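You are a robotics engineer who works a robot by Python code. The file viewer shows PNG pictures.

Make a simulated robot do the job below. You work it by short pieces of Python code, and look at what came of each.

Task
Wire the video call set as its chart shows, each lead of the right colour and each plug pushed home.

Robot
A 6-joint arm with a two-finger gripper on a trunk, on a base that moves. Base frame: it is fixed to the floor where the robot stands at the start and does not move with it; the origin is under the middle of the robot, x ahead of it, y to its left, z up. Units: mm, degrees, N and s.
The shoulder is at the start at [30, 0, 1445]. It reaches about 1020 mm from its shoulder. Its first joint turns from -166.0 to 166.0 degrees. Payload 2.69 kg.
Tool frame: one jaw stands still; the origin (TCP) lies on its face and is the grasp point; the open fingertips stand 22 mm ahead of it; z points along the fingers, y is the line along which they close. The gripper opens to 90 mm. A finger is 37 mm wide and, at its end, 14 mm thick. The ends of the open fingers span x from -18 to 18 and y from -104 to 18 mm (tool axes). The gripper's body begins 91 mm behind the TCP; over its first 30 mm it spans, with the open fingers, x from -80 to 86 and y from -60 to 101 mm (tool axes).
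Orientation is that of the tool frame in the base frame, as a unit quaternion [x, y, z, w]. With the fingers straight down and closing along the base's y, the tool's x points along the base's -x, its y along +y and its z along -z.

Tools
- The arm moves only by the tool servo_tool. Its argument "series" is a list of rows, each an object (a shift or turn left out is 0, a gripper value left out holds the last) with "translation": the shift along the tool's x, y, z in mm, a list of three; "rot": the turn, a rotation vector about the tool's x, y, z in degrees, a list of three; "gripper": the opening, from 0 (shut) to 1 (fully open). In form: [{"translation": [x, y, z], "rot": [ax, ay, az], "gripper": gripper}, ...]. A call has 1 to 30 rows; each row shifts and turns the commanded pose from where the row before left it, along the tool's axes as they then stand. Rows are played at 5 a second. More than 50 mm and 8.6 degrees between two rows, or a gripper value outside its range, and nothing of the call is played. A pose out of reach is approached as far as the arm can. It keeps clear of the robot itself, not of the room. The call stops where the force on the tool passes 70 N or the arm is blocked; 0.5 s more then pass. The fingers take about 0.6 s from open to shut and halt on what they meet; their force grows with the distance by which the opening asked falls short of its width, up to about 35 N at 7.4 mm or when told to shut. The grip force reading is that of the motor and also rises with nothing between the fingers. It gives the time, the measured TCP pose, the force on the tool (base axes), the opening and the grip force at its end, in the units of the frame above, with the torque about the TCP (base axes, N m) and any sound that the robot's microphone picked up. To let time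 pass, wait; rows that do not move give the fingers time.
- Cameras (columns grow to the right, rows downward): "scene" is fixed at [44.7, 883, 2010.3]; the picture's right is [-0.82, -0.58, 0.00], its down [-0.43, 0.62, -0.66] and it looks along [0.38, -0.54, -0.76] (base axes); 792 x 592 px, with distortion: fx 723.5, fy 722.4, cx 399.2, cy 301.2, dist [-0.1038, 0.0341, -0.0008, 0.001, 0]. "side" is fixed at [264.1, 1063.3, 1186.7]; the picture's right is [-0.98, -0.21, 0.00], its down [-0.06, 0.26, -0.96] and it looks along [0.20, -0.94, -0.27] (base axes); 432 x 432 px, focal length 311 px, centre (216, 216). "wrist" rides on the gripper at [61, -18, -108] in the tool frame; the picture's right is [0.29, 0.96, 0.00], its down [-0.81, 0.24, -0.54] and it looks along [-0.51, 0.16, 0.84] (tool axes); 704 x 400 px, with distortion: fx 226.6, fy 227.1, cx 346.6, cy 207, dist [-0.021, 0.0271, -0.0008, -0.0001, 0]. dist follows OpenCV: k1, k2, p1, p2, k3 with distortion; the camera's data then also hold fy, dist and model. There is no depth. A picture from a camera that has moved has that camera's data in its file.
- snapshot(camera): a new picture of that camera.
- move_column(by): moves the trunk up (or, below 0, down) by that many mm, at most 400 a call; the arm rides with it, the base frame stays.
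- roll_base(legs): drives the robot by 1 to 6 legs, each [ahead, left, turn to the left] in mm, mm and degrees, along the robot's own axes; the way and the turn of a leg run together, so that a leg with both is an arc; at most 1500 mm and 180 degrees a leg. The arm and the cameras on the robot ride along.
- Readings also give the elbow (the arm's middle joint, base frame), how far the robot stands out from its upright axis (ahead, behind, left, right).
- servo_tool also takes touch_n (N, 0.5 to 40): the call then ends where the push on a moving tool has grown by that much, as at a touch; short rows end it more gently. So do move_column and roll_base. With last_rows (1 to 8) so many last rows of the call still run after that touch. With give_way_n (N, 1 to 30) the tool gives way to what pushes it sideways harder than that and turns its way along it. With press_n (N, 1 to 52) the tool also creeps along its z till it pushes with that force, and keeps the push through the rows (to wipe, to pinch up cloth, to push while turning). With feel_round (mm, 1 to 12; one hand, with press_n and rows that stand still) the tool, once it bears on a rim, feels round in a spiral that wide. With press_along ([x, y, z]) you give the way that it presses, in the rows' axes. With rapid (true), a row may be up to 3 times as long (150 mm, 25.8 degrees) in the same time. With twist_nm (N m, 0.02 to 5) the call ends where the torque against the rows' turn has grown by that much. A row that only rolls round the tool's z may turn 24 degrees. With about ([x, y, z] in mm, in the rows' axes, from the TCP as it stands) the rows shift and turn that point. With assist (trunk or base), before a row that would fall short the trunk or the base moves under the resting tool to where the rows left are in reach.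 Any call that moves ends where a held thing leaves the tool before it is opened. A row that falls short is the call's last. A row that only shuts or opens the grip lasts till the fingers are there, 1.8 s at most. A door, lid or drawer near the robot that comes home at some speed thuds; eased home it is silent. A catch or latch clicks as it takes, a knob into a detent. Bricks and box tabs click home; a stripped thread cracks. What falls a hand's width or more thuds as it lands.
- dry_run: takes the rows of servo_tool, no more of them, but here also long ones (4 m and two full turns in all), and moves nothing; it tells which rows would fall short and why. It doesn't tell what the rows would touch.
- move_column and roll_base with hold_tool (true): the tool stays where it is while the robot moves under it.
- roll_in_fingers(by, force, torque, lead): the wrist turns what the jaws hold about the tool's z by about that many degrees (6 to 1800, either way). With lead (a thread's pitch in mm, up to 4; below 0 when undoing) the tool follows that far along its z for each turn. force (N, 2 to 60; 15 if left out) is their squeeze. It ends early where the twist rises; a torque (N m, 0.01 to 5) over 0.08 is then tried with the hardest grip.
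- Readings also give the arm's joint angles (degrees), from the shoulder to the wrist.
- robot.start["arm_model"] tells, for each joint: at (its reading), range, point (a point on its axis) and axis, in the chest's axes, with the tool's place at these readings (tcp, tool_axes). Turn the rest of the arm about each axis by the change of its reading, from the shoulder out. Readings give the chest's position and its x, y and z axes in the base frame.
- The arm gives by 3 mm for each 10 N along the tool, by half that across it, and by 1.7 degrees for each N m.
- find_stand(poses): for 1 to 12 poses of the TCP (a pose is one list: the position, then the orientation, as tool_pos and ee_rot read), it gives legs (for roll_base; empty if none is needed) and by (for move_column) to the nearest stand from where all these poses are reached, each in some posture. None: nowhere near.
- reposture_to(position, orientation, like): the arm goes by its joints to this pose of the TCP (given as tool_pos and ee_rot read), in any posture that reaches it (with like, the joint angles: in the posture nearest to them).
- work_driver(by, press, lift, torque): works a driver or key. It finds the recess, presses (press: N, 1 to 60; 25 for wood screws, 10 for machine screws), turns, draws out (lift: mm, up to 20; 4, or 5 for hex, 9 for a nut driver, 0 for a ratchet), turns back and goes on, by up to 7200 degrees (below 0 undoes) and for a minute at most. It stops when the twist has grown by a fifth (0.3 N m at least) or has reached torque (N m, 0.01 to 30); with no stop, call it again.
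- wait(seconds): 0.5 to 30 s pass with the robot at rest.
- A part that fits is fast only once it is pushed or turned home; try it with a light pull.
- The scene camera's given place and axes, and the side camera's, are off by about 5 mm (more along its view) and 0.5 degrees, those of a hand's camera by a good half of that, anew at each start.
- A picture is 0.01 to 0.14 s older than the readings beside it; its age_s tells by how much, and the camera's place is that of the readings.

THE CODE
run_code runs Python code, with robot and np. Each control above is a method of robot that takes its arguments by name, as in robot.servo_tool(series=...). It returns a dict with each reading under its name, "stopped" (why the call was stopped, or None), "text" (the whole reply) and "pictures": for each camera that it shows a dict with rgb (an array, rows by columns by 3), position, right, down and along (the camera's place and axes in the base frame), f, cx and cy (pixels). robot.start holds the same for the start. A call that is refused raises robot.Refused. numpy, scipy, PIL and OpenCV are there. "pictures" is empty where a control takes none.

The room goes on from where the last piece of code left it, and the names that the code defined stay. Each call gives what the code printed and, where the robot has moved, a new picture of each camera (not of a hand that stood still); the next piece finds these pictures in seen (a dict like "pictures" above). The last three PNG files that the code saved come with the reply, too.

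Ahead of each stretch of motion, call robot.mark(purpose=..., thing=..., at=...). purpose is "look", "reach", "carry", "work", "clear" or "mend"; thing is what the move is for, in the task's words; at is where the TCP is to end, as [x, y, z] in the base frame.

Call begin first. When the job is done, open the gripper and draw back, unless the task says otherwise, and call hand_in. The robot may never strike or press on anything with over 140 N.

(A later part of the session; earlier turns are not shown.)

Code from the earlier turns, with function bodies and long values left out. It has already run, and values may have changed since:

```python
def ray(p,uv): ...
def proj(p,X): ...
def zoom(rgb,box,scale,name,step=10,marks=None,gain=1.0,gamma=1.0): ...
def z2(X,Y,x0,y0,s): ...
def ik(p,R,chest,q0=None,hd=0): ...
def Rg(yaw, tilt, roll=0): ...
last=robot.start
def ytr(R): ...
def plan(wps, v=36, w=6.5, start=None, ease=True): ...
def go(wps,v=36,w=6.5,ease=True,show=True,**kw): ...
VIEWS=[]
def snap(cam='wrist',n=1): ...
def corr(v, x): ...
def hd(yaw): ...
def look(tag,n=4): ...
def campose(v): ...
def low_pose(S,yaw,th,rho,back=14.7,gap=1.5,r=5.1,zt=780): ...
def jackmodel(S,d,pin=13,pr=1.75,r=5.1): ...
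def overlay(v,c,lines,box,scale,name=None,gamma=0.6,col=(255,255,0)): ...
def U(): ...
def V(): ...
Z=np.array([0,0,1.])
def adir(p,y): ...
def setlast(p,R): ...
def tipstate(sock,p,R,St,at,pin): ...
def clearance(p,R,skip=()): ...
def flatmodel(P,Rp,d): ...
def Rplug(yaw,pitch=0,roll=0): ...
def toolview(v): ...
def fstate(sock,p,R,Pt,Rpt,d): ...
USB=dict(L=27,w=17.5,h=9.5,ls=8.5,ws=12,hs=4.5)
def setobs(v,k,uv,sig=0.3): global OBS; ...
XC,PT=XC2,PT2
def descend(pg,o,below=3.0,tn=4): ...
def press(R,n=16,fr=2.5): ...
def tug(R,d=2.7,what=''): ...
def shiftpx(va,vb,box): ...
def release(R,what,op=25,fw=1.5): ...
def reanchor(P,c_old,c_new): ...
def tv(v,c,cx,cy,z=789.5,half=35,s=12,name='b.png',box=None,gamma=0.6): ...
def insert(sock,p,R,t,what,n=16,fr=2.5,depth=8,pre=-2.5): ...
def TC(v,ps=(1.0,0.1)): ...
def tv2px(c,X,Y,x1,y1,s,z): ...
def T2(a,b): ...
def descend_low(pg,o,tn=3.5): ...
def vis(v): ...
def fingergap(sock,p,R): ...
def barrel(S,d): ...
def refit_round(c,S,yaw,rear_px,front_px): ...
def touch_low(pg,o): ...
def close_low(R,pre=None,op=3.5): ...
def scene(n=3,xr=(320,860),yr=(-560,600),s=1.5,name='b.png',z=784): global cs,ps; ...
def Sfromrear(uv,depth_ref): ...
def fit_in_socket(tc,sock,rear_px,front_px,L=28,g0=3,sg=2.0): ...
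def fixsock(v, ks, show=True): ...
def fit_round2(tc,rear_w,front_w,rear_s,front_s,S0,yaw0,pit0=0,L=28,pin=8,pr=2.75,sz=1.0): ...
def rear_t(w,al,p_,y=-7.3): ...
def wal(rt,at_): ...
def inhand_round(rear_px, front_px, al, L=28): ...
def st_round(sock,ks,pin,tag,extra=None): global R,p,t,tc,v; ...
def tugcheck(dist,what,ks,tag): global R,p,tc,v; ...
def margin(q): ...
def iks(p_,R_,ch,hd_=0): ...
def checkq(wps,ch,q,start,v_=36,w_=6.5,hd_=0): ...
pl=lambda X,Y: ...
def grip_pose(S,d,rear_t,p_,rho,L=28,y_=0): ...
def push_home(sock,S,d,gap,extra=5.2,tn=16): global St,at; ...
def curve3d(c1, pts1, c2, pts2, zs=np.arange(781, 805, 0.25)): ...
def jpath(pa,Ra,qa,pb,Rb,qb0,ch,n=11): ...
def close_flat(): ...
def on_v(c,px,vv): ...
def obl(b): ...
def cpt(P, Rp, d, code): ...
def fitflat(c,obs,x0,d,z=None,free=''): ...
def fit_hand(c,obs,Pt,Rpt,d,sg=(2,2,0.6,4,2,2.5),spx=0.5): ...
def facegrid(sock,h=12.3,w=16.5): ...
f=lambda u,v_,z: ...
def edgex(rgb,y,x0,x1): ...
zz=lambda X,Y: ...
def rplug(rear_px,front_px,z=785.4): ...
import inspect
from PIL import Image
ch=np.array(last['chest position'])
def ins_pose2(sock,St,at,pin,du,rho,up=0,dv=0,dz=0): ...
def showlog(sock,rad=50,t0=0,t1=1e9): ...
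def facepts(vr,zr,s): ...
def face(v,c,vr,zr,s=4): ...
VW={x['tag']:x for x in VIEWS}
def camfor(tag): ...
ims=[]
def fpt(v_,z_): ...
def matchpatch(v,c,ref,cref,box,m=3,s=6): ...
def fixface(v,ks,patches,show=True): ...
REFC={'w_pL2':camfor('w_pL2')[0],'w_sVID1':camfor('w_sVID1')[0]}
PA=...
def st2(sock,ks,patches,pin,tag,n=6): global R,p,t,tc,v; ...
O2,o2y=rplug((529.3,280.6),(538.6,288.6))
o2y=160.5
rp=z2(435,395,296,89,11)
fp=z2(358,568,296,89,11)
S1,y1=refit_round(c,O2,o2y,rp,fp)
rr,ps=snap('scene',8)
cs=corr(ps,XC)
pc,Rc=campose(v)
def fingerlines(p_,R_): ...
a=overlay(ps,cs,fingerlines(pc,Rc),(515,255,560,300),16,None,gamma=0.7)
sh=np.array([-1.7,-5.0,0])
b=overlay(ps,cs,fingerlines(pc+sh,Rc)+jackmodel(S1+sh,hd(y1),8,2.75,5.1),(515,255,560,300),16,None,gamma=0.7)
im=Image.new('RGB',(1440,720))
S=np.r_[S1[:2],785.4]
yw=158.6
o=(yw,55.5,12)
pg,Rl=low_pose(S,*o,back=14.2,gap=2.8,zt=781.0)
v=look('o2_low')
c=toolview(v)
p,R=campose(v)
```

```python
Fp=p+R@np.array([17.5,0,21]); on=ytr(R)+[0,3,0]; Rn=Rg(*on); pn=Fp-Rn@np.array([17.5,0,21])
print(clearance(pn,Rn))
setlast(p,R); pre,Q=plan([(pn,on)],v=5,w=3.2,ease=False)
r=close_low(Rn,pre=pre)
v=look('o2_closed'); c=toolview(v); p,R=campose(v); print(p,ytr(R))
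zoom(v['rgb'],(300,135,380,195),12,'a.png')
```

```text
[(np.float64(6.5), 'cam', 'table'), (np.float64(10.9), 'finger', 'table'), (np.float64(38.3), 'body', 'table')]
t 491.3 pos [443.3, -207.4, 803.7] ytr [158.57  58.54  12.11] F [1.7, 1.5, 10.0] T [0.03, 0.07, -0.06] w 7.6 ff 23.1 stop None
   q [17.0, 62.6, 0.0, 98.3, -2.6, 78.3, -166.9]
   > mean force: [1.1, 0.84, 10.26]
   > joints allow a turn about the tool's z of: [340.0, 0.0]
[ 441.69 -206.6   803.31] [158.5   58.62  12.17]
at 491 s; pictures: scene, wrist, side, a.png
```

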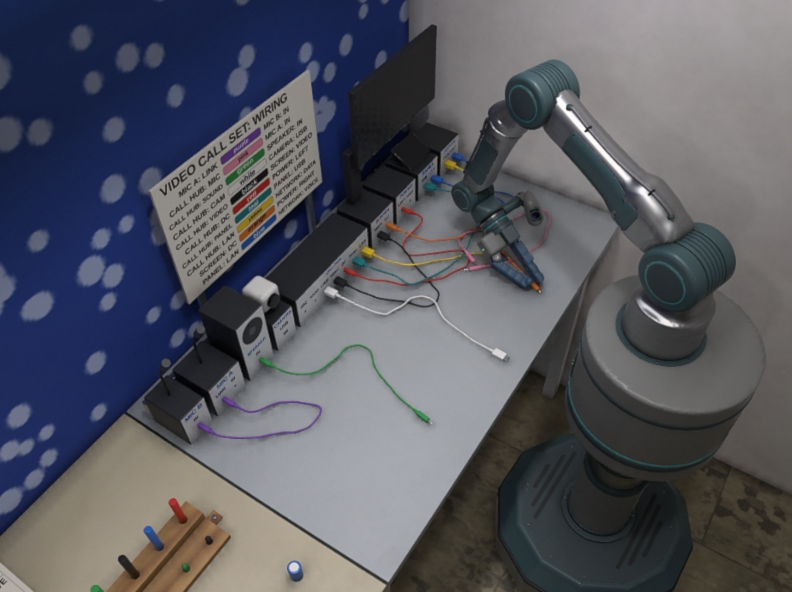

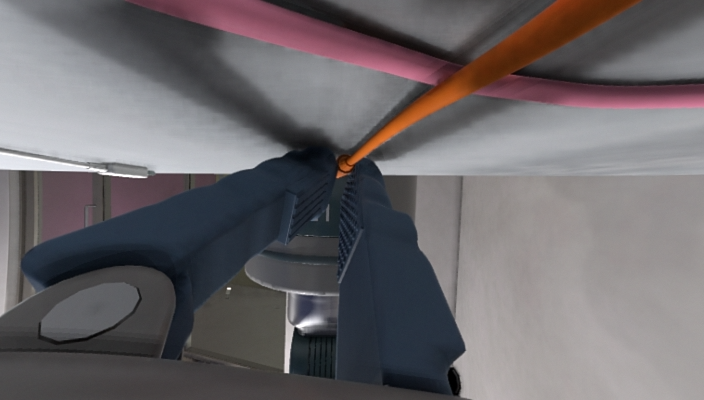

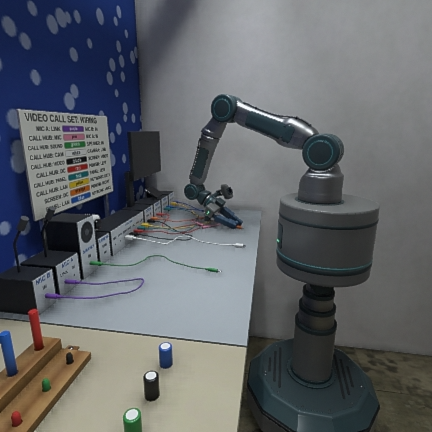

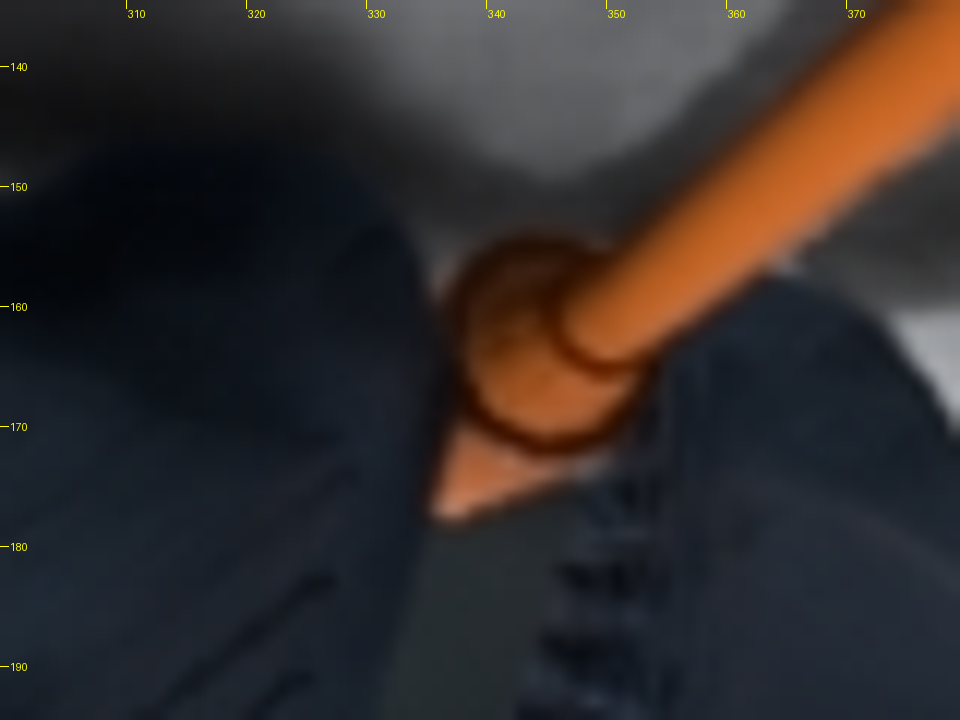

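```python
rp=z2(548,340,300,135,12); fp=z2(440,428,300,135,12)
rt=R.T@(S-28*hd(yw)-p); print(rt,wal(rt,adir(58.5,-3)))
al=wal(rt,adir(58.5,-3))[1]+1.5
St,at=inhand_round(rp,fp,al)
pp_,oo=ins_pose2('pR',St,at,8,-9,12,up=1.0); print(pp_,oo,clearance(pp_,Rg(*oo)),fingergap('pR',pp_,Rg(*oo)))
w=[(p+[1,0,26],(158,58,12)),([545,-195,868],(108,58,14)),([665,-235,860],(46,58,16)),(pp_-[24,0,-3],oo),(pp_-[2,0,0],oo)]
_=checkq(w,ch,np.array(last['joint angles']),(p,R),32,7)
# room between the fixed finger and the red plug in POWER LEFT when the plug is in
pn,on=ins_pose2('pR',St,at,8,5,12); Rn=Rg(*on)
for x in [(18.5,14,22),(0,14,22),(0,16,0),(18.5,16,0),(18.5,22,-25),(0,22,-25)]:
    P_=pn+Rn@np.array(x)-PT['pL']; print(x,np.round([P_@U(),P_@V(),P_[2]],1))
```

```text
[17.24 -5.22  4.75] (np.float64(17.19), np.float64(-4.96), np.float64(58.5))
rear [16.32 -6.55  6.53] p,y [56.8 -3.4] w,al (np.float64(17.23), np.float64(-3.46), np.float64(56.8))
[ 772.69 -256.44  832.25] [ 6.19 58.58 11.91] [(np.float64(34.3), 'cam', 'table'), (np.float64(38.9), 'finger', 'table'), (np.float64(53.7), 'finger', 'boxes')] 15.167312060911621
0 [ 442. -207.  819.  158.   58.   12.] [  17.   61.    0.  100.   -2.   78. -167.] 0.0 (np.float64(21.6), 'cam', 'table')
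1 [ 451. -206.  843.  154.   58.   12.] [  18.   58.    0.  100.    1.   81. -165.] 0.0 (np.float64(46.4), 'cam', 'table')
2 [ 465. -203.  852.  147.   58.   12.] [  19.   58.    0.   98.    5.   83. -163.] 0.0 (np.float64(55.2), 'cam', 'table')
3 [ 479. -201.  857.  141.   58.   13.] [  21.   58.    0.   96.    9.   84. -161.] 0.0 (np.float64(60.6), 'cam', 'table')
4 [ 493. -200.  861.  134.   58.   13.] [  23.   58.    0.   95.   13.   85. -158.] 0.0 (np.float64(64.4), 'cam', 'table')
5 [ 506. -198.  864.  127.   58.   13.] [  24.   58.    0.   94.   18.   85. -155.] 0.0 (np.float64(67.1), 'cam', 'table')
6 [ 520. -196.  866.  120.   58.   14.] [  26.   58.    0.   93.   22.   85. -152.] 0.0 (np.float64(69.0), 'cam', 'table')
7 [ 534. -195.  868.  114.   58.   14.] [  27.   58.    0.   93.   26.   84. -150.] 0.0 (np.float64(70.2), 'cam', 'table')
8 [ 547. -195.  868.  107.   58.   14.] [  28.   58.    0.   94.   31.   83. -147.] 0.0 (np.float64(70.4), 'cam', 'table')
9 [ 560. -196.  868.  100.   58.   14.] [  30.   58.    0.   94.   35.   81. -145.] 0.0 (np.float64(70.1), 'cam', 'table')
10 [ 573. -199.  867.   93.   58.   15.] [  31.   57.    0.   95.   39.   80. -143.] 0.0 (np.float64(69.6), 'cam', 'table')
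11 [ 586. -203.  867.   87.   58.   15.] [  32.   57.    0.   96.   44.   77. -141.] 0.0 (np.float64(68.9), 'cam', 'table')
12 [ 599. -208.  866.   80.   58.   15.] [  33.   57.    0.   97.   49.   75. -140.] 0.0 (np.float64(68.0), 'cam', 'table')
13 [ 612. -214.  865.   73.   58.   15.] [  34.   57.    0.   98.   53.   73. -139.] 0.0 (np.float64(60.4), 'wrist', 'wall')
14 [ 625. -219.  864.   67.   58.   16.] [  35.   56.    0.  100.   59.   70. -138.] 0.0 (np.float64(55.2), 'wrist', 'wall')
15 [ 638. -225.  863.   60.   58.   16.] [  35.   56.    0.  101.   64.   67. -138.] 0.0 (np.float64(53.6), 'wrist', 'wall')
16 [ 651. -230.  862.   53.   58.   16.] [  36.   55.    0.  103.   70.   65. -138.] 0.0 (np.float64(56.1), 'wrist', 'wall')
17 [ 664. -235.  860.   46.   58.   16.] [  35.   55.    0.  105.   77.   62. -139.] 0.0 (np.float64(61.5), 'cam', 'table')
18 [ 676. -239.  858.   40.   58.   16.] [  35.   54.    0.  108.   85.   59. -140.] 0.0 (np.float64(59.6), 'cam', 'table')
19 [ 685. -242.  855.   33.   58.   15.] [  34.   54.    0.  110.   94.   57. -144.] 0.0 (np.float64(57.0), 'cam', 'table')
20 [ 694. -246.  852.   26.   58.   15.] [  33.   53.    0.  113.  104.   55. -147.] 0.0 (np.float64(54.0), 'cam', 'table')
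21 [ 704. -249.  849.   20.   58.   14.] [  31.   53.    0.  115.  114.   54. -152.] 0.0 (np.float64(50.4), 'cam', 'table')
22 [ 716. -253.  844.   13.   58.   13.] [  29.   54.    0.  116.  125.   53. -155.] 0.0 (np.float64(46.0), 'cam', 'table')
23 [ 739. -256.  837.    7.   59.   12.] [  26.   55.    0.  115.  135.   52. -158.] 0.0 (np.float64(39.4), 'cam', 'table')
24 [ 762. -256.  833.    6.   59.   12.] [  25.   56.    0.  111.  136.   50. -156.] 0.0 (np.float64(35.5), 'cam', 'table')
25 [ 771. -256.  832.    6.   59.   12.] [  24.   57.    0.  110.  136.   49. -155.] 0.0 (np.float64(34.3), 'cam', 'table')
(18.5, 14, 22) [-20.5 -14.2  -5.7]
(0, 14, 22) [-10.4 -16.8   9.6]
(0, 16, 0) [-28.9 -18.5  21.6]
(18.5, 16, 0) [-39.  -15.9   6.3]
(18.5, 22, -25) [-60.3 -14.1  20.7]
(0, 22, -25) [-50.2 -16.7  35.9]
at 491 s; pictures: none, as the robot has not moved
```

```python
setlast(p,R)
robot.mark(purpose='carry',thing='orange lead, second plug to POWER: RIGHT',at=pp_.tolist())
r=go(w,32,7)
v=look('o2_front',8); c=corr(v,XC)
REFC['o1_open']=fixface(VW['o1_open'],['pR'],PA)[2]; REFC['o1_front']=fixface(VW['o1_front'],['pR'],PA)[2]
ims=[face(v,c,(-120,-440),(778,875),3),face(VW['w_pL2'],REFC['w_pL2'],(-120,-440),(778,875),3),face(VW['o1_front'],REFC['o1_front'],(-120,-440),(778,875),3)]
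im=np.vstack(ims); Image.fromarray((255*(im/255.)**0.7).astype(np.uint8)).save('a.png')
zoom(v['rgb'],(300,135,380,195),12,'b.png')
```

```text
t 497.0 pos [770.0, -257.8, 831.6] ytr [ 6.63 58.78 11.98] F [0.3, 0.2, -0.2] T [-0.01, 0.02, -0.03] w 7.6 ff 22.4 stop None
   q [24.8, 56.4, 0.0, 109.3, 134.4, 49.0, -154.3]
   > joints allow a turn about the tool's z of: [320.0, -10.0]
   rows 26 err [-0.69 -1.36 -0.65] [0.44 0.2  0.07]
Traceback (most recent call last):
  File "code344", line 5, in <module>
    REFC['o1_open']=fixface(VW['o1_open'],['pR'],PA)[2]; REFC['o1_front']=fixface(VW['o1_front'],['pR'],PA)[2]
                            ~~^^^^^^^^^^^
KeyError: 'o1_open'
at 497 s; pictures: scene, wrist, side
```

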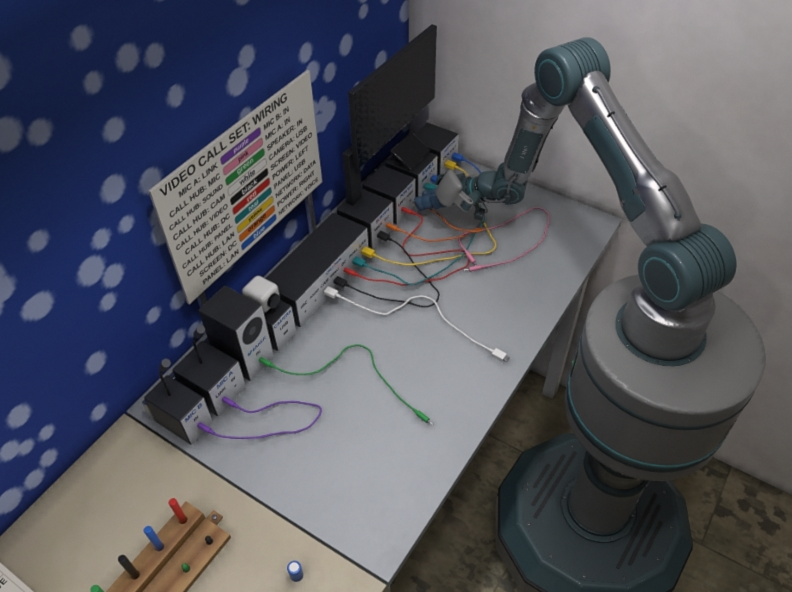

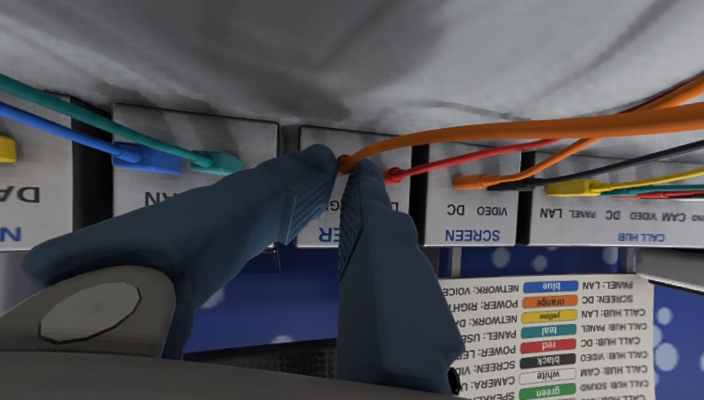

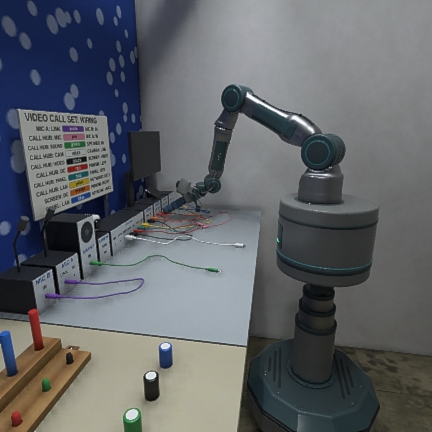

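```python
VW={x['tag']:x for x in VIEWS}
REFC['o1_open']=fixface(VW['o1_open'],['pR'],PA)[2]; REFC['o1_front']=fixface(VW['o1_front'],['pR'],PA)[2]
ims=[face(v,c,(-120,-440),(778,875),3),face(VW['w_pL2'],REFC['w_pL2'],(-120,-440),(778,875),3),face(VW['o1_front'],REFC['o1_front'],(-120,-440),(778,875),3)]
lab=[]
for tg in ('pUSB1','pUSB2','pUSB3','pLAN1','pLAN3'):
    c_,ks_=camfor(tg); print(tg,ks_)
    if c_ is not None: REFC[tg]=c_; ims.append(face(VW[tg],c_,(-120,-440),(778,875),3))
while len(ims)<8: ims.append(ims[0]*0)
im=np.hstack([np.vstack(ims[:4]),np.vstack(ims[4:8])]); Image.fromarray((255*(im/255.)**0.7).astype(np.uint8)).save('a.png')
zoom(v['rgb'],(300,135,380,195),12,'b.png')
```

```text
[(np.float64(-0.0), np.float64(0.05), 0.97), (np.float64(0.03), np.float64(-0.06), 0.97), (np.float64(0.1), np.float64(-0.19), 0.71), (np.float64(0.01), np.float64(-0.03), 0.95)] [ 784.25 -151.16  830.9 ] [ 3.81 60.35 12.31]
[(np.float64(0.03), np.float64(0.1), 0.97), (np.float64(0.01), np.float64(-0.03), 0.98), (np.float64(0.02), np.float64(-0.12), 0.51), (np.float64(0.01), np.float64(-0.05), 0.97)] [ 769.94 -149.17  831.93] [ 3.8  58.75 12.04]
pUSB1 ['pUSB', 'sDC', 'hPAN']
pUSB2 ['sDC', 'hPAN']
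pUSB3 ['sDC', 'hPAN']
pLAN1 ['pLAN', 'sDC']
pLAN3 ['sDC', 'hPAN']
at 497 s; pictures: a.png, b.png
```

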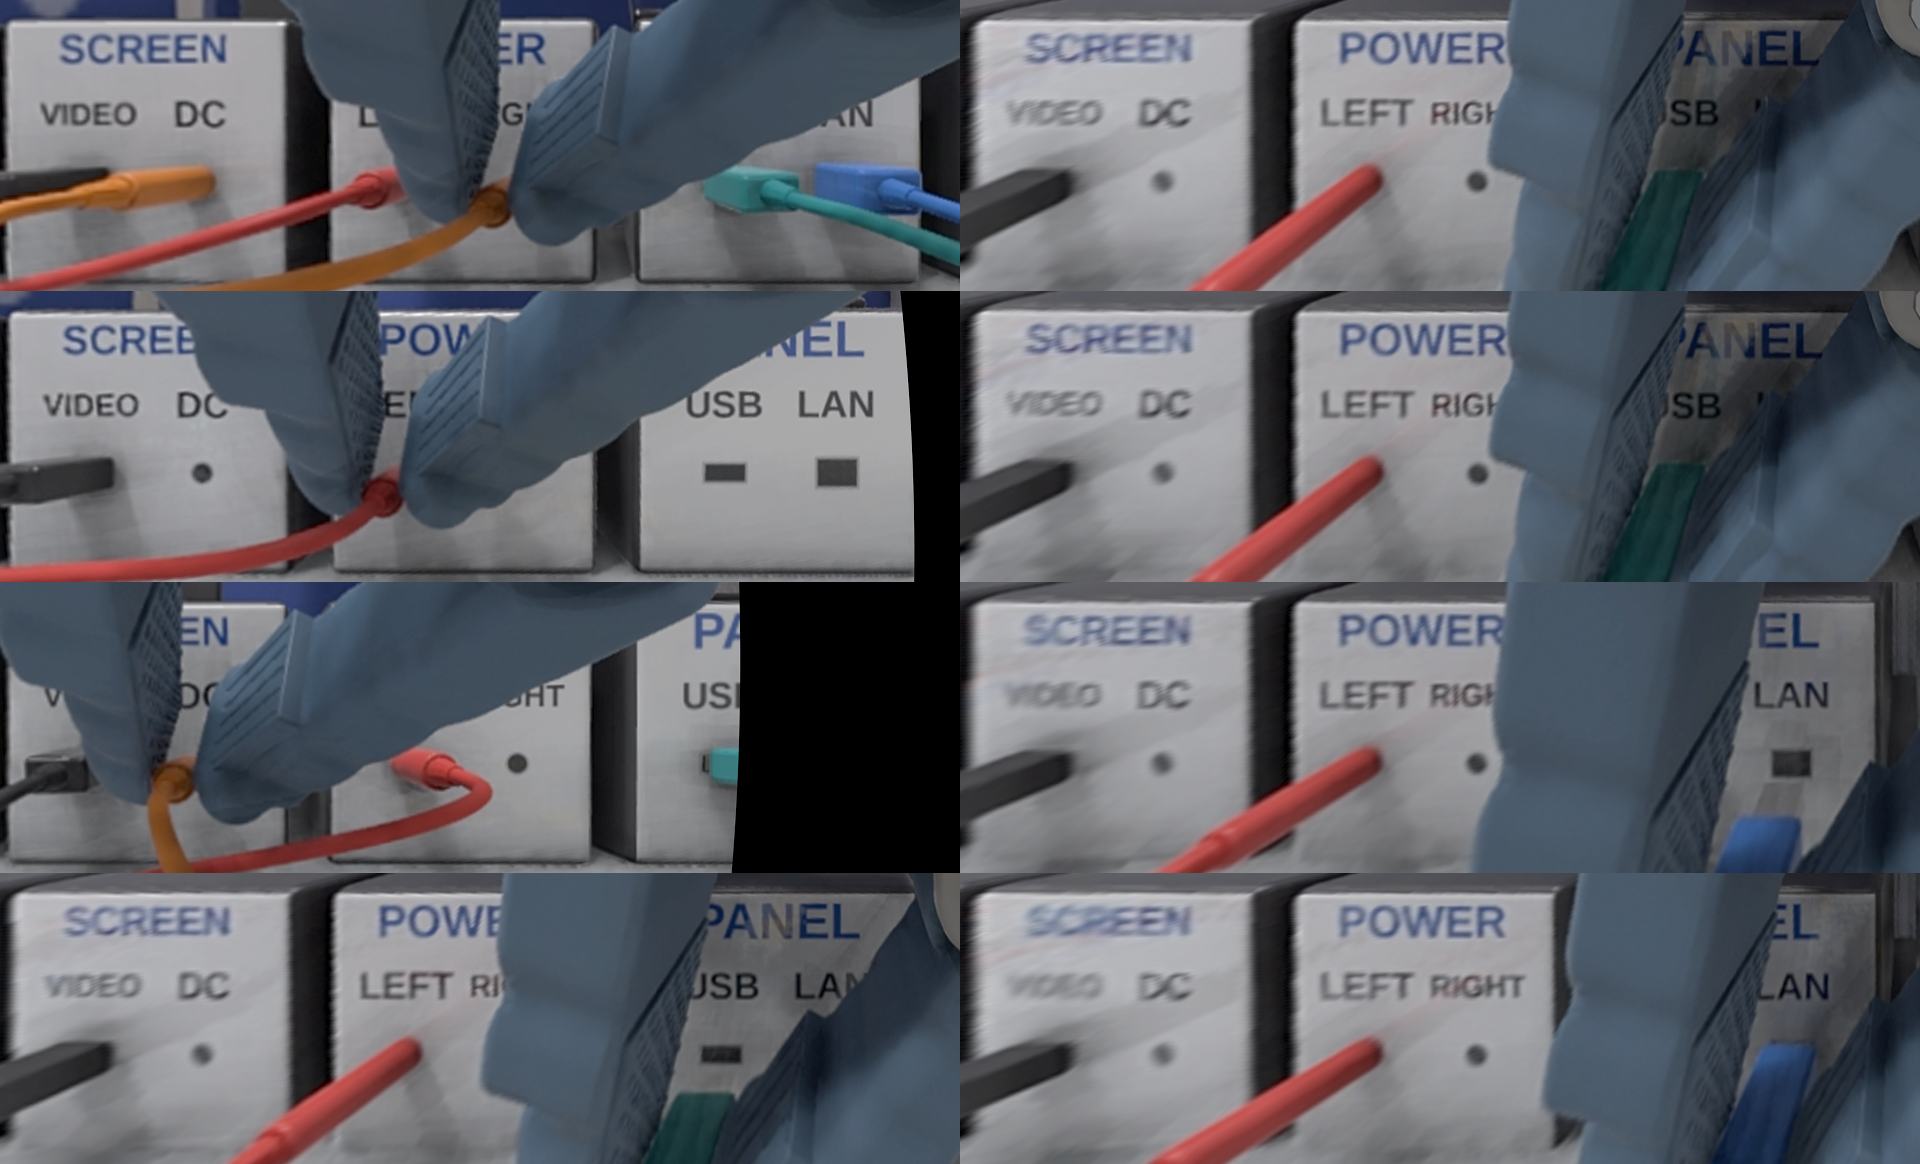

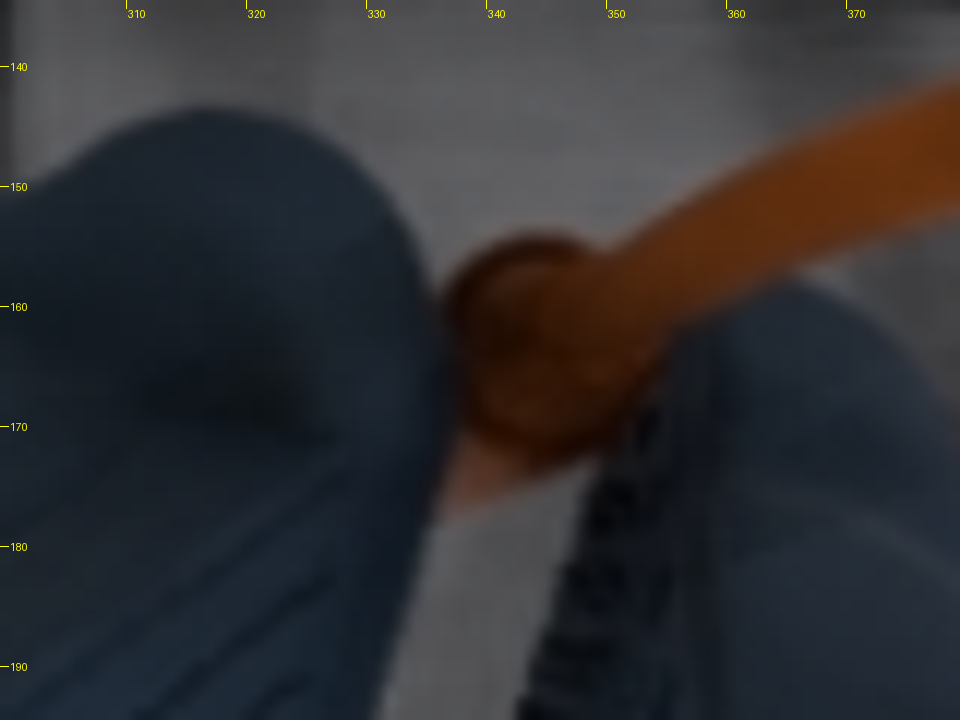

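```python
PB=[('w_pL2',(-133,-168,831,843)),('w_pL2',(-140,-182,853,866)),('pUSB2',(-176,-199,830,844)),('pLAN3',(-287,-303,853,866)),('w_pL2',(-401,-414,831,843))]
p,R,tc=fixface(v,[],PB)
print(USB)
def teal_ov(tag,c_,sock='pUSB',d_=USB,half=26):
    v_=VW[tag]; uv=proj(c_,PT[sock]-8*U()).astype(int); box=(uv[0]-half,uv[1]-20,uv[0]+half,uv[1]+20)
    L=[[PT[sock]+du*U()+a*d_['w']/2*V()+b*d_['h']/2*Z for a,b in ((1,1),(1,-1),(-1,-1),(-1,1),(1,1))] for du in (0,)]
    return overlay(v_,c_,L,box,12,None,gamma=0.6)
ims=[teal_ov('o1_front',REFC['o1_front']),teal_ov('o2_front',tc)]
for tg in ('pUSB5','DATA1','VOICE1','o1_mid'):
    c_,ks_=camfor(tg); c_=c_ if c_ is not None else corr(VW[tg],XC); print(tg,ks_,proj(c_,PT['pUSB'])); ims.append(teal_ov(tg,c_))
im=Image.new('RGB',(624*3,480*2))
for i,a in enumerate(ims): im.paste(a,(624*(i%3),480*(i//3)))
im.save('a.png')
```

```text
[(np.float64(-0.33), np.float64(0.15), 0.95), (np.float64(-0.3), np.float64(0.0), 0.96), (np.float64(0.61), np.float64(-0.19), 0.88), (np.float64(-0.07), np.float64(0.04), 0.96), (np.float64(1.23), np.float64(-0.14), 0.71)] [ 771.   -257.95  831.98] [ 6.61 58.72 12.04]
{'L': 27, 'w': 16.5, 'h': 9.5, 'ls': 8.5, 'ws': 12, 'hs': 4.5}
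pUSB5 [] [320.55 206.5 ]
DATA1 ['DATA', 'pR', 'sDC'] [446.89 249.19]
VOICE1 ['VOICE', 'pR'] [492.8  275.15]
o1_mid [] [-548.63   66.24]
at 497 s; pictures: a.png
```

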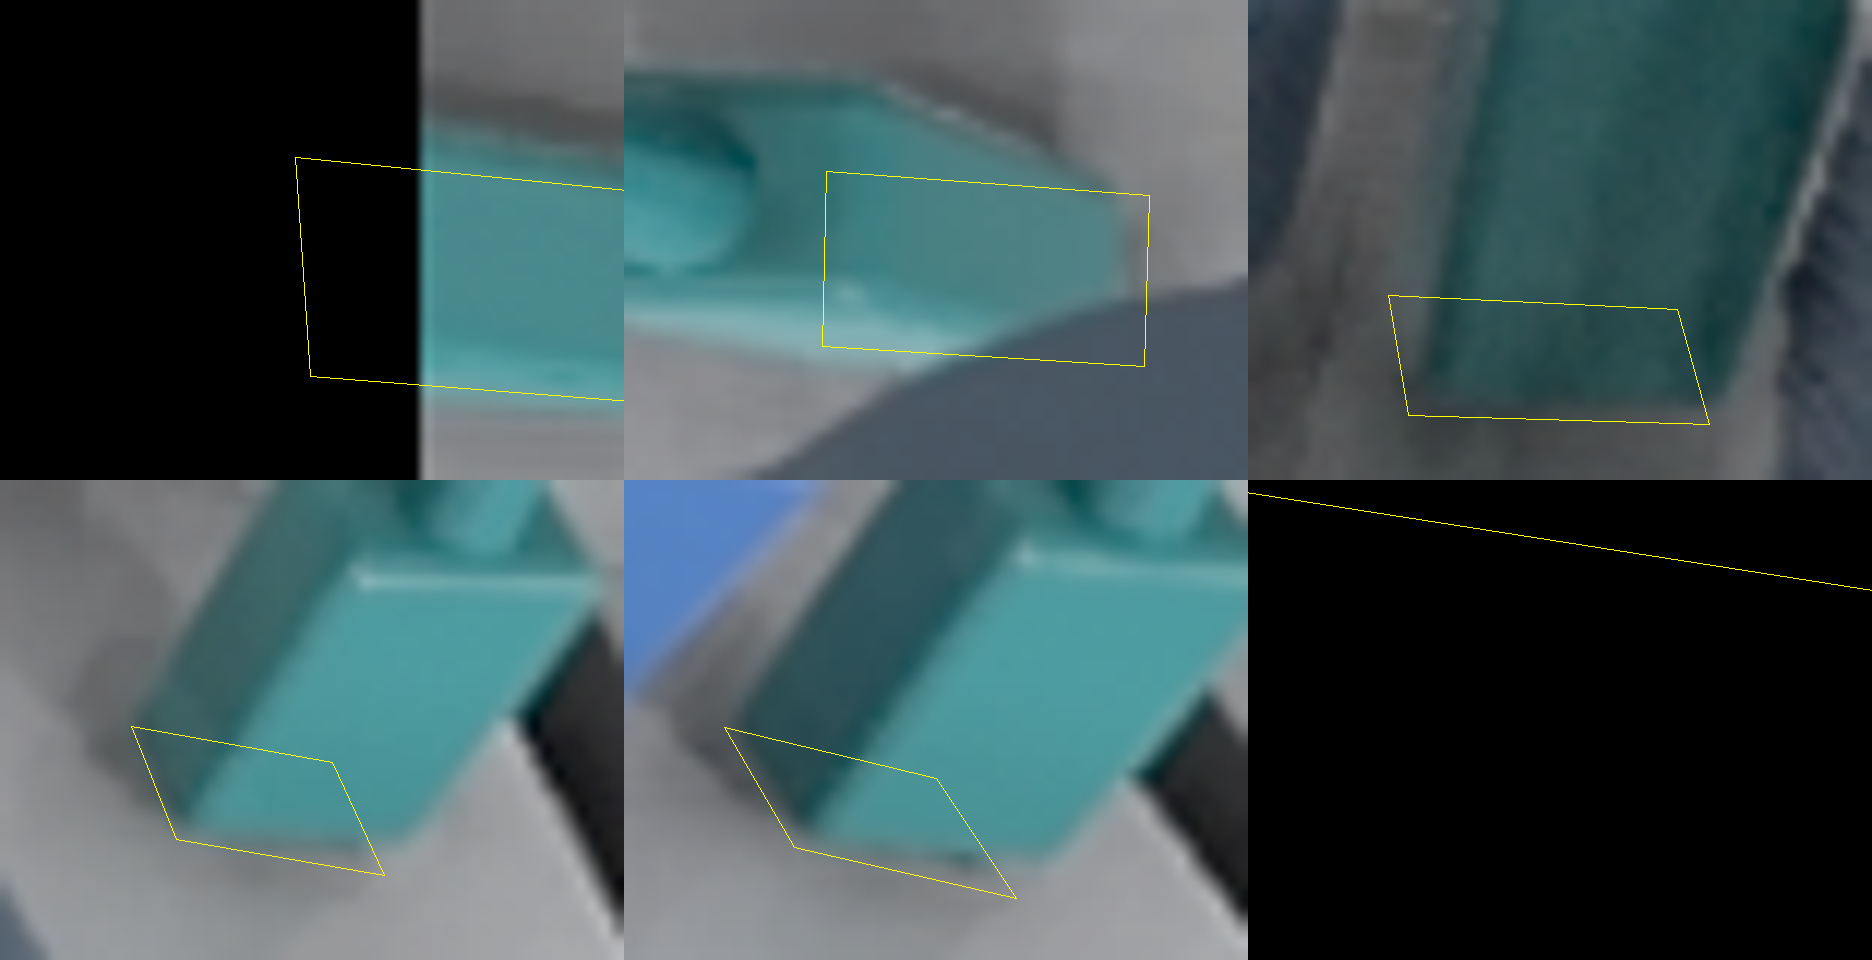

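```python
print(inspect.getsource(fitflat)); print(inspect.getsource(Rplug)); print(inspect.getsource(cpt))
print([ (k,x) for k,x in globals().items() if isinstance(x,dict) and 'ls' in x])
def seated(sock,d_,gap=0): 
    Rp=Rplug(XC[18],0); return flatmodel(PT[sock]-(d_['L']+gap)*U(),Rp,d_)
ims=[]
for tag,c_ in (('o2_front',tc),('VOICE1',camfor('VOICE1')[0]),('DATA1',camfor('DATA1')[0]),('pUSB5',corr(VW['pUSB5'],XC))):
    uv=proj(c_,PT['pUSB']-14*U()).astype(int); box=(uv[0]-38,uv[1]-30,uv[0]+38,uv[1]+30); print(tag,box)
    ims.append(overlay(VW[tag],c_,seated('pUSB',USB)[:-1],box,11,None,gamma=0.6))
im=Image.new('RGB',(836*2,660*2))
for i,a in enumerate(ims): im.paste(a,(836*(i%2),660*(i//2)))
im.save('a.png')
```

```text
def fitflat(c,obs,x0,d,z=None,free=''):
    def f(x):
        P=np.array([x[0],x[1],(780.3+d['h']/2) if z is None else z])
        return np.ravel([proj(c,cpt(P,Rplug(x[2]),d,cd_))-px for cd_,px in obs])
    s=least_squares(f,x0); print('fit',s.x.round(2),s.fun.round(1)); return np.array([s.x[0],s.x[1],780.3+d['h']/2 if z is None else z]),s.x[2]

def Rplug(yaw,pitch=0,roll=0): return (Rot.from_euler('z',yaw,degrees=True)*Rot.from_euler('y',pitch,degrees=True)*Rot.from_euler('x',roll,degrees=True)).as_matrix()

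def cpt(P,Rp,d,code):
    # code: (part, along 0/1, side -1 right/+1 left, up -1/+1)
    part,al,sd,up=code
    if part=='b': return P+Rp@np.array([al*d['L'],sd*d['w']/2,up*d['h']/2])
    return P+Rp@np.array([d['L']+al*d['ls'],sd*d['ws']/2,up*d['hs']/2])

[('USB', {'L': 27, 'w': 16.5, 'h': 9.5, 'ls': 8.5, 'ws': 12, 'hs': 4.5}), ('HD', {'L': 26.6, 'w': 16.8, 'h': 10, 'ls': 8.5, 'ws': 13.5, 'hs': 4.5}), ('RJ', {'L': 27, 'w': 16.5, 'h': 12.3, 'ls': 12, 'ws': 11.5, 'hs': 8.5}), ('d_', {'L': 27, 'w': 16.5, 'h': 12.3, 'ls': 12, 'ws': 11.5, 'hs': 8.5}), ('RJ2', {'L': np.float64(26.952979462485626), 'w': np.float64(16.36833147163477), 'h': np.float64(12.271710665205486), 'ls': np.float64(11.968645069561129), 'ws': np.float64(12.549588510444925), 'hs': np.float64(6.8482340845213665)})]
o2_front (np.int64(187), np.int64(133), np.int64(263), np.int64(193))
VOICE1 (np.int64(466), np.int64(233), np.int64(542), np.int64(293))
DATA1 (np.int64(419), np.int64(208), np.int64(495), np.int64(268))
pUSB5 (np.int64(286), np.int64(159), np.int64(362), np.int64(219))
at 497 s; pictures: a.png
```

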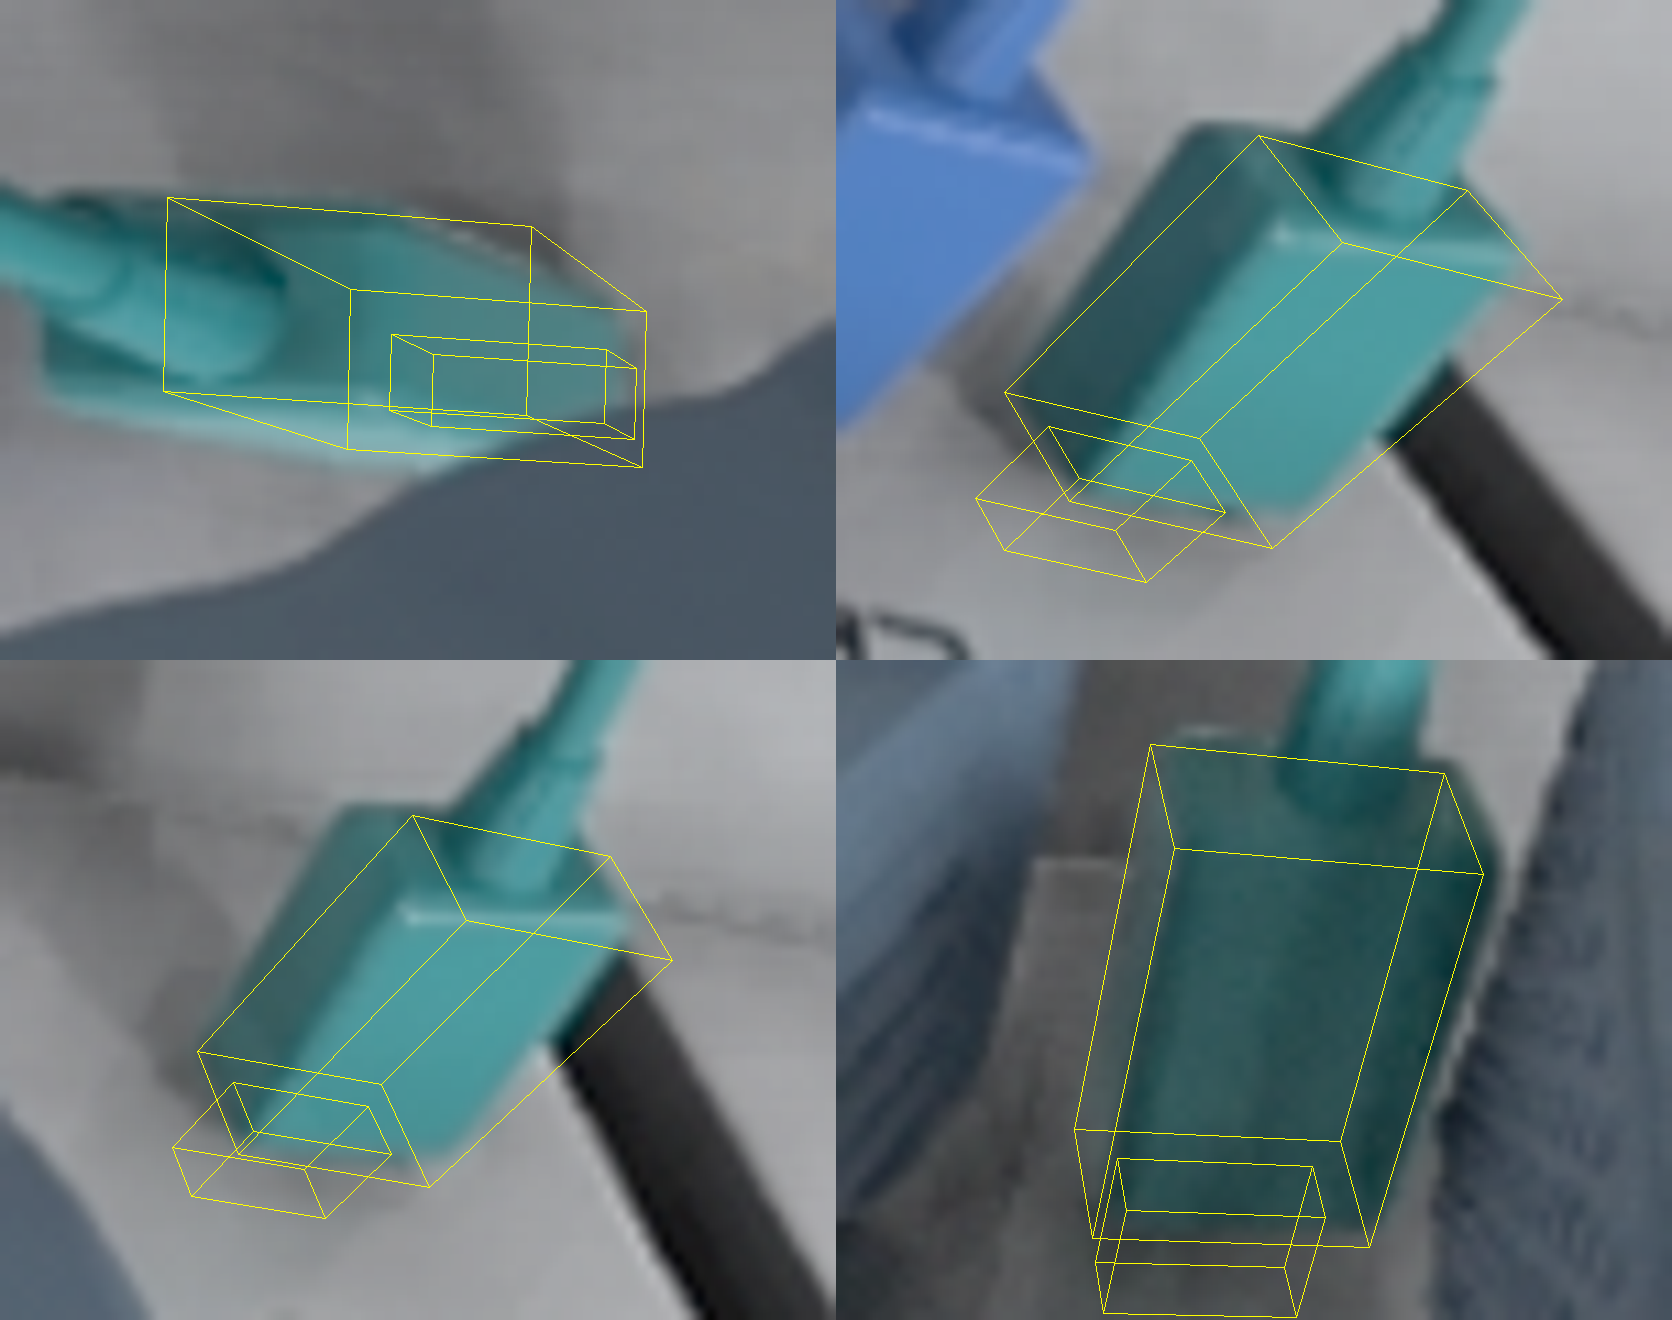

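```python
PB=[('w_pL2',(-133,-168,831,843)),('w_pL2',(-140,-182,853,866)),('w_pL2',(-175,-190,830,844)),('pLAN3',(-288,-303,853,866)),('w_pL2',(-404,-415,831,843)),('o1_front',(-310,-322,782,800))]
p,R,tc=fixface(v,[],PB)
v2=look('o2_front2',10); c=toolview(v2)
rp=z2(546,340,300,135,12); fp=z2(432,428,300,135,12)
St,at=inhand_round(rp,fp,al)
a=overlay(v2,c,jackmodel(St,at,8,2.75,5.1)[:2],(325,148,362,184),24,None,gamma=0.45)
b=overlay(VW['o1_in2'],toolview(VW['o1_in2']),jackmodel(St,at,8,2.75,5.1)[:2],(325,148,362,184),24,None,gamma=0.45)
im=Image.new('RGB',(888*2,864)); im.paste(a,(0,0)); im.paste(b,(888,0)); im.save('a.png')
print(tipstate('pR',p,R,St,at,8),fingergap('pR',p,R))
```

```text
[(np.float64(-0.15), np.float64(0.21), 0.95), (np.float64(-0.03), np.float64(0.11), 0.96), (np.float64(0.07), np.float64(0.2), 0.97), (np.float64(0.06), np.float64(0.4), 0.96), (np.float64(0.59), np.float64(0.38), 0.81), (np.float64(-0.44), np.float64(-0.83), 0.84)] [ 770.21 -257.81  832.13] [ 6.38 58.78 11.97]
rear [16.27 -6.63  6.58] p,y [56.6 -4.1] w,al (np.float64(17.21), np.float64(-3.46), np.float64(56.6))
(array([-11.4 ,  -1.69,   0.02]), array([-0.57,  1.24])) 17.706580802838907
at 497 s; pictures: a.png
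```

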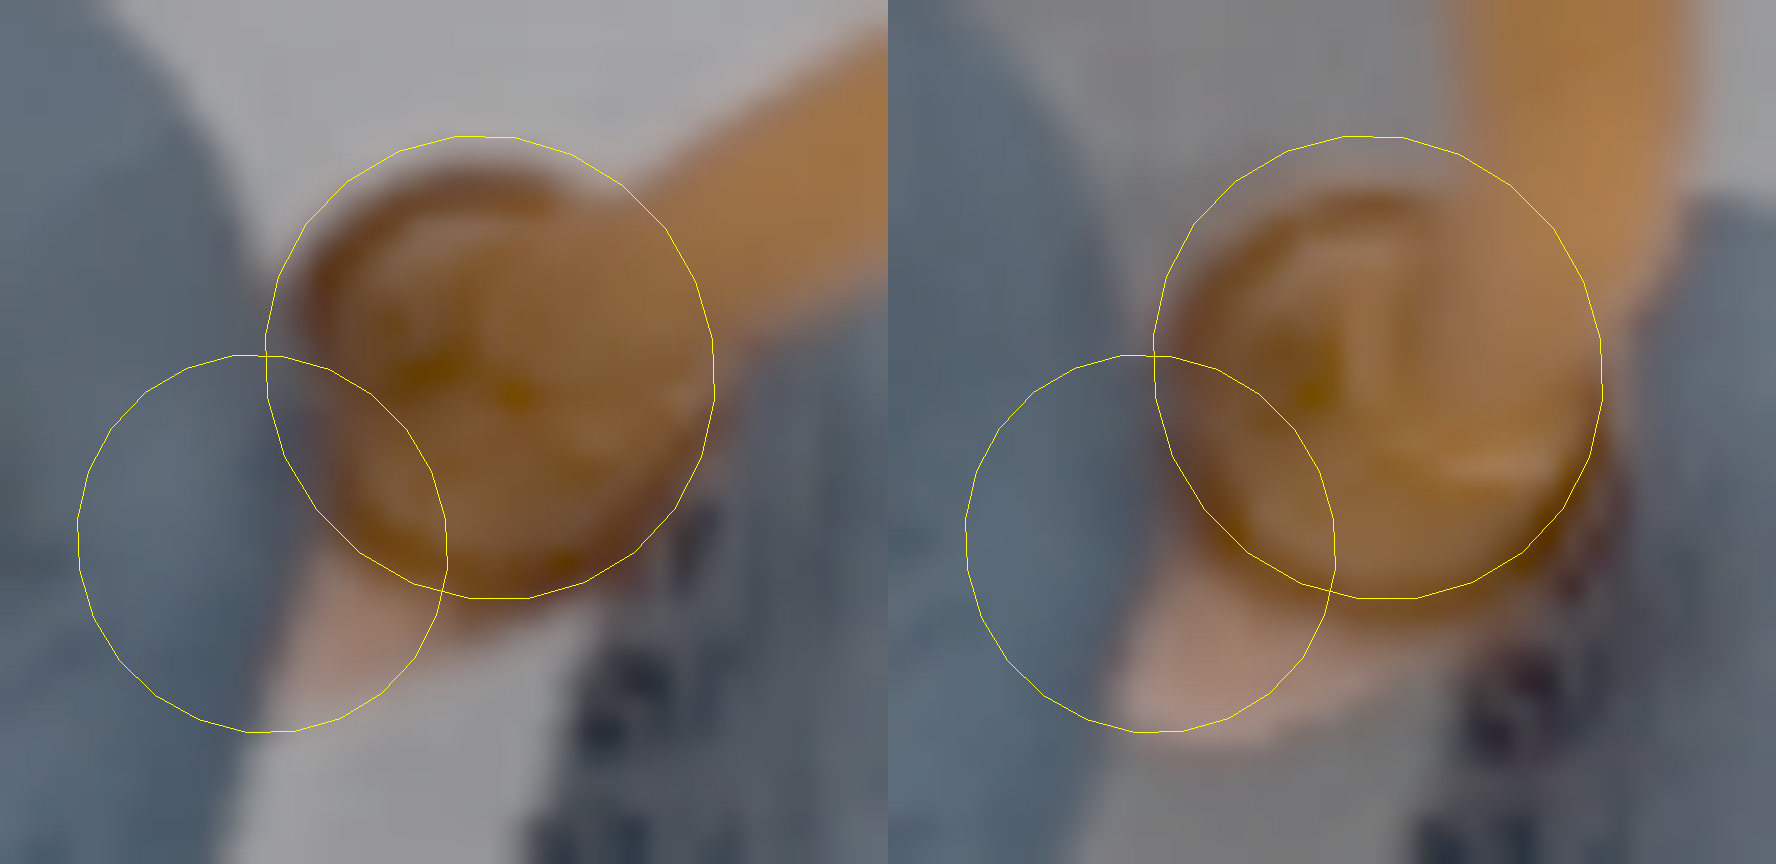

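```python
p1,R1,c1=fixface(VW['o1_in2'],['pR'],PA,False)
tip1=R1.T@(PT['sDC']+1.6*U()-p1); c=toolview(v2); uv1=proj(c,tip1); print(tip1,uv1,'model now',proj(c,St+8*at))
uv2=uv1+[-3.0,-1.2]; rr_=ray(c,uv2); tip2=c['position']+rr_*((tip1-c['position'])@at)/(rr_@at)
ruv=z2(503,385,325,148,24); rr_=ray(c,ruv); rear2=c['position']+rr_*((tip2-36*at-c['position'])@at)/(rr_@at)
at=(tip2-rear2)/np.linalg.norm(tip2-rear2); St=tip2-8*at; print(tip2,rear2,np.degrees([np.arctan2(at[2],-at[0]),np.arcsin(at[1])]))
PB=PB[:5]
p,R,tc=fixface(v,[],PB); print(tipstate('pR',p,R,St,at,8))
pn,on=ins_pose2('pR',St,at,8,-3,12,up=0.5); print(pn,on,fingergap('pR',pn,Rg(*on)))
```

```text
[-1.98 -7.32 36.05] [336.65 170.89] model now [333.4  171.79]
[-1.72 -9.5  36.03] [16.53 -6.45  5.1 ] [59.47 -4.86]
[(np.float64(0.03), np.float64(-0.0), 0.95), (np.float64(0.07), np.float64(-0.06), 0.96), (np.float64(0.14), np.float64(-0.04), 0.97), (np.float64(-0.19), np.float64(0.1), 0.96), (np.float64(0.14), np.float64(-0.12), 0.82)] [ 769.87 -258.14  831.88] [ 6.4  58.69 12.02]
(array([-13.15,  -2.06,  -1.55]), array([-0.64, -1.77]))
[ 779.17 -256.06  832.14] [ 7.52 61.01 11.91] 8.802642326594821
at 497 s; pictures: none, as the robot has not moved
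```

```python
pn,on=ins_pose2('pR',St,at,8,-3.5,12,up=0.5,dz=-0.2)
setlast(p,R); r=go([(pn,on)],v=4,w=2,ease=False)
st2('pR',[],PB,8,'o2_front3')
```

```text
t 497.8 pos [778.5, -257.6, 830.4] ytr [ 7.61 61.16 11.95] F [-2.8, 0.1, -0.4] T [0.02, 0.08, -0.01] w 7.6 ff 23.1 stop None
   q [24.8, 57.7, 0.0, 108.0, 134.8, 51.4, -155.1]
   > joints allow a turn about the tool's z of: [320.0, -10.0]
   rows 3 err [-0.17 -1.52 -1.54] [0.09 0.15 0.03]
[(np.float64(0.08), np.float64(0.06), 0.95), (np.float64(0.07), np.float64(-0.0), 0.96), (np.float64(0.14), np.float64(-0.1), 0.96), (np.float64(-0.23), np.float64(0.06), 0.96), (np.float64(0.16), np.float64(-0.07), 0.98)] [ 777.54 -257.11  831.66] [ 7.37 61.09 11.96]
tip [-4.66 -1.06 -0.44] [-0.17  0.58] fingergap 10.5
at 498 s; pictures: scene, wrist, side, a.png
```

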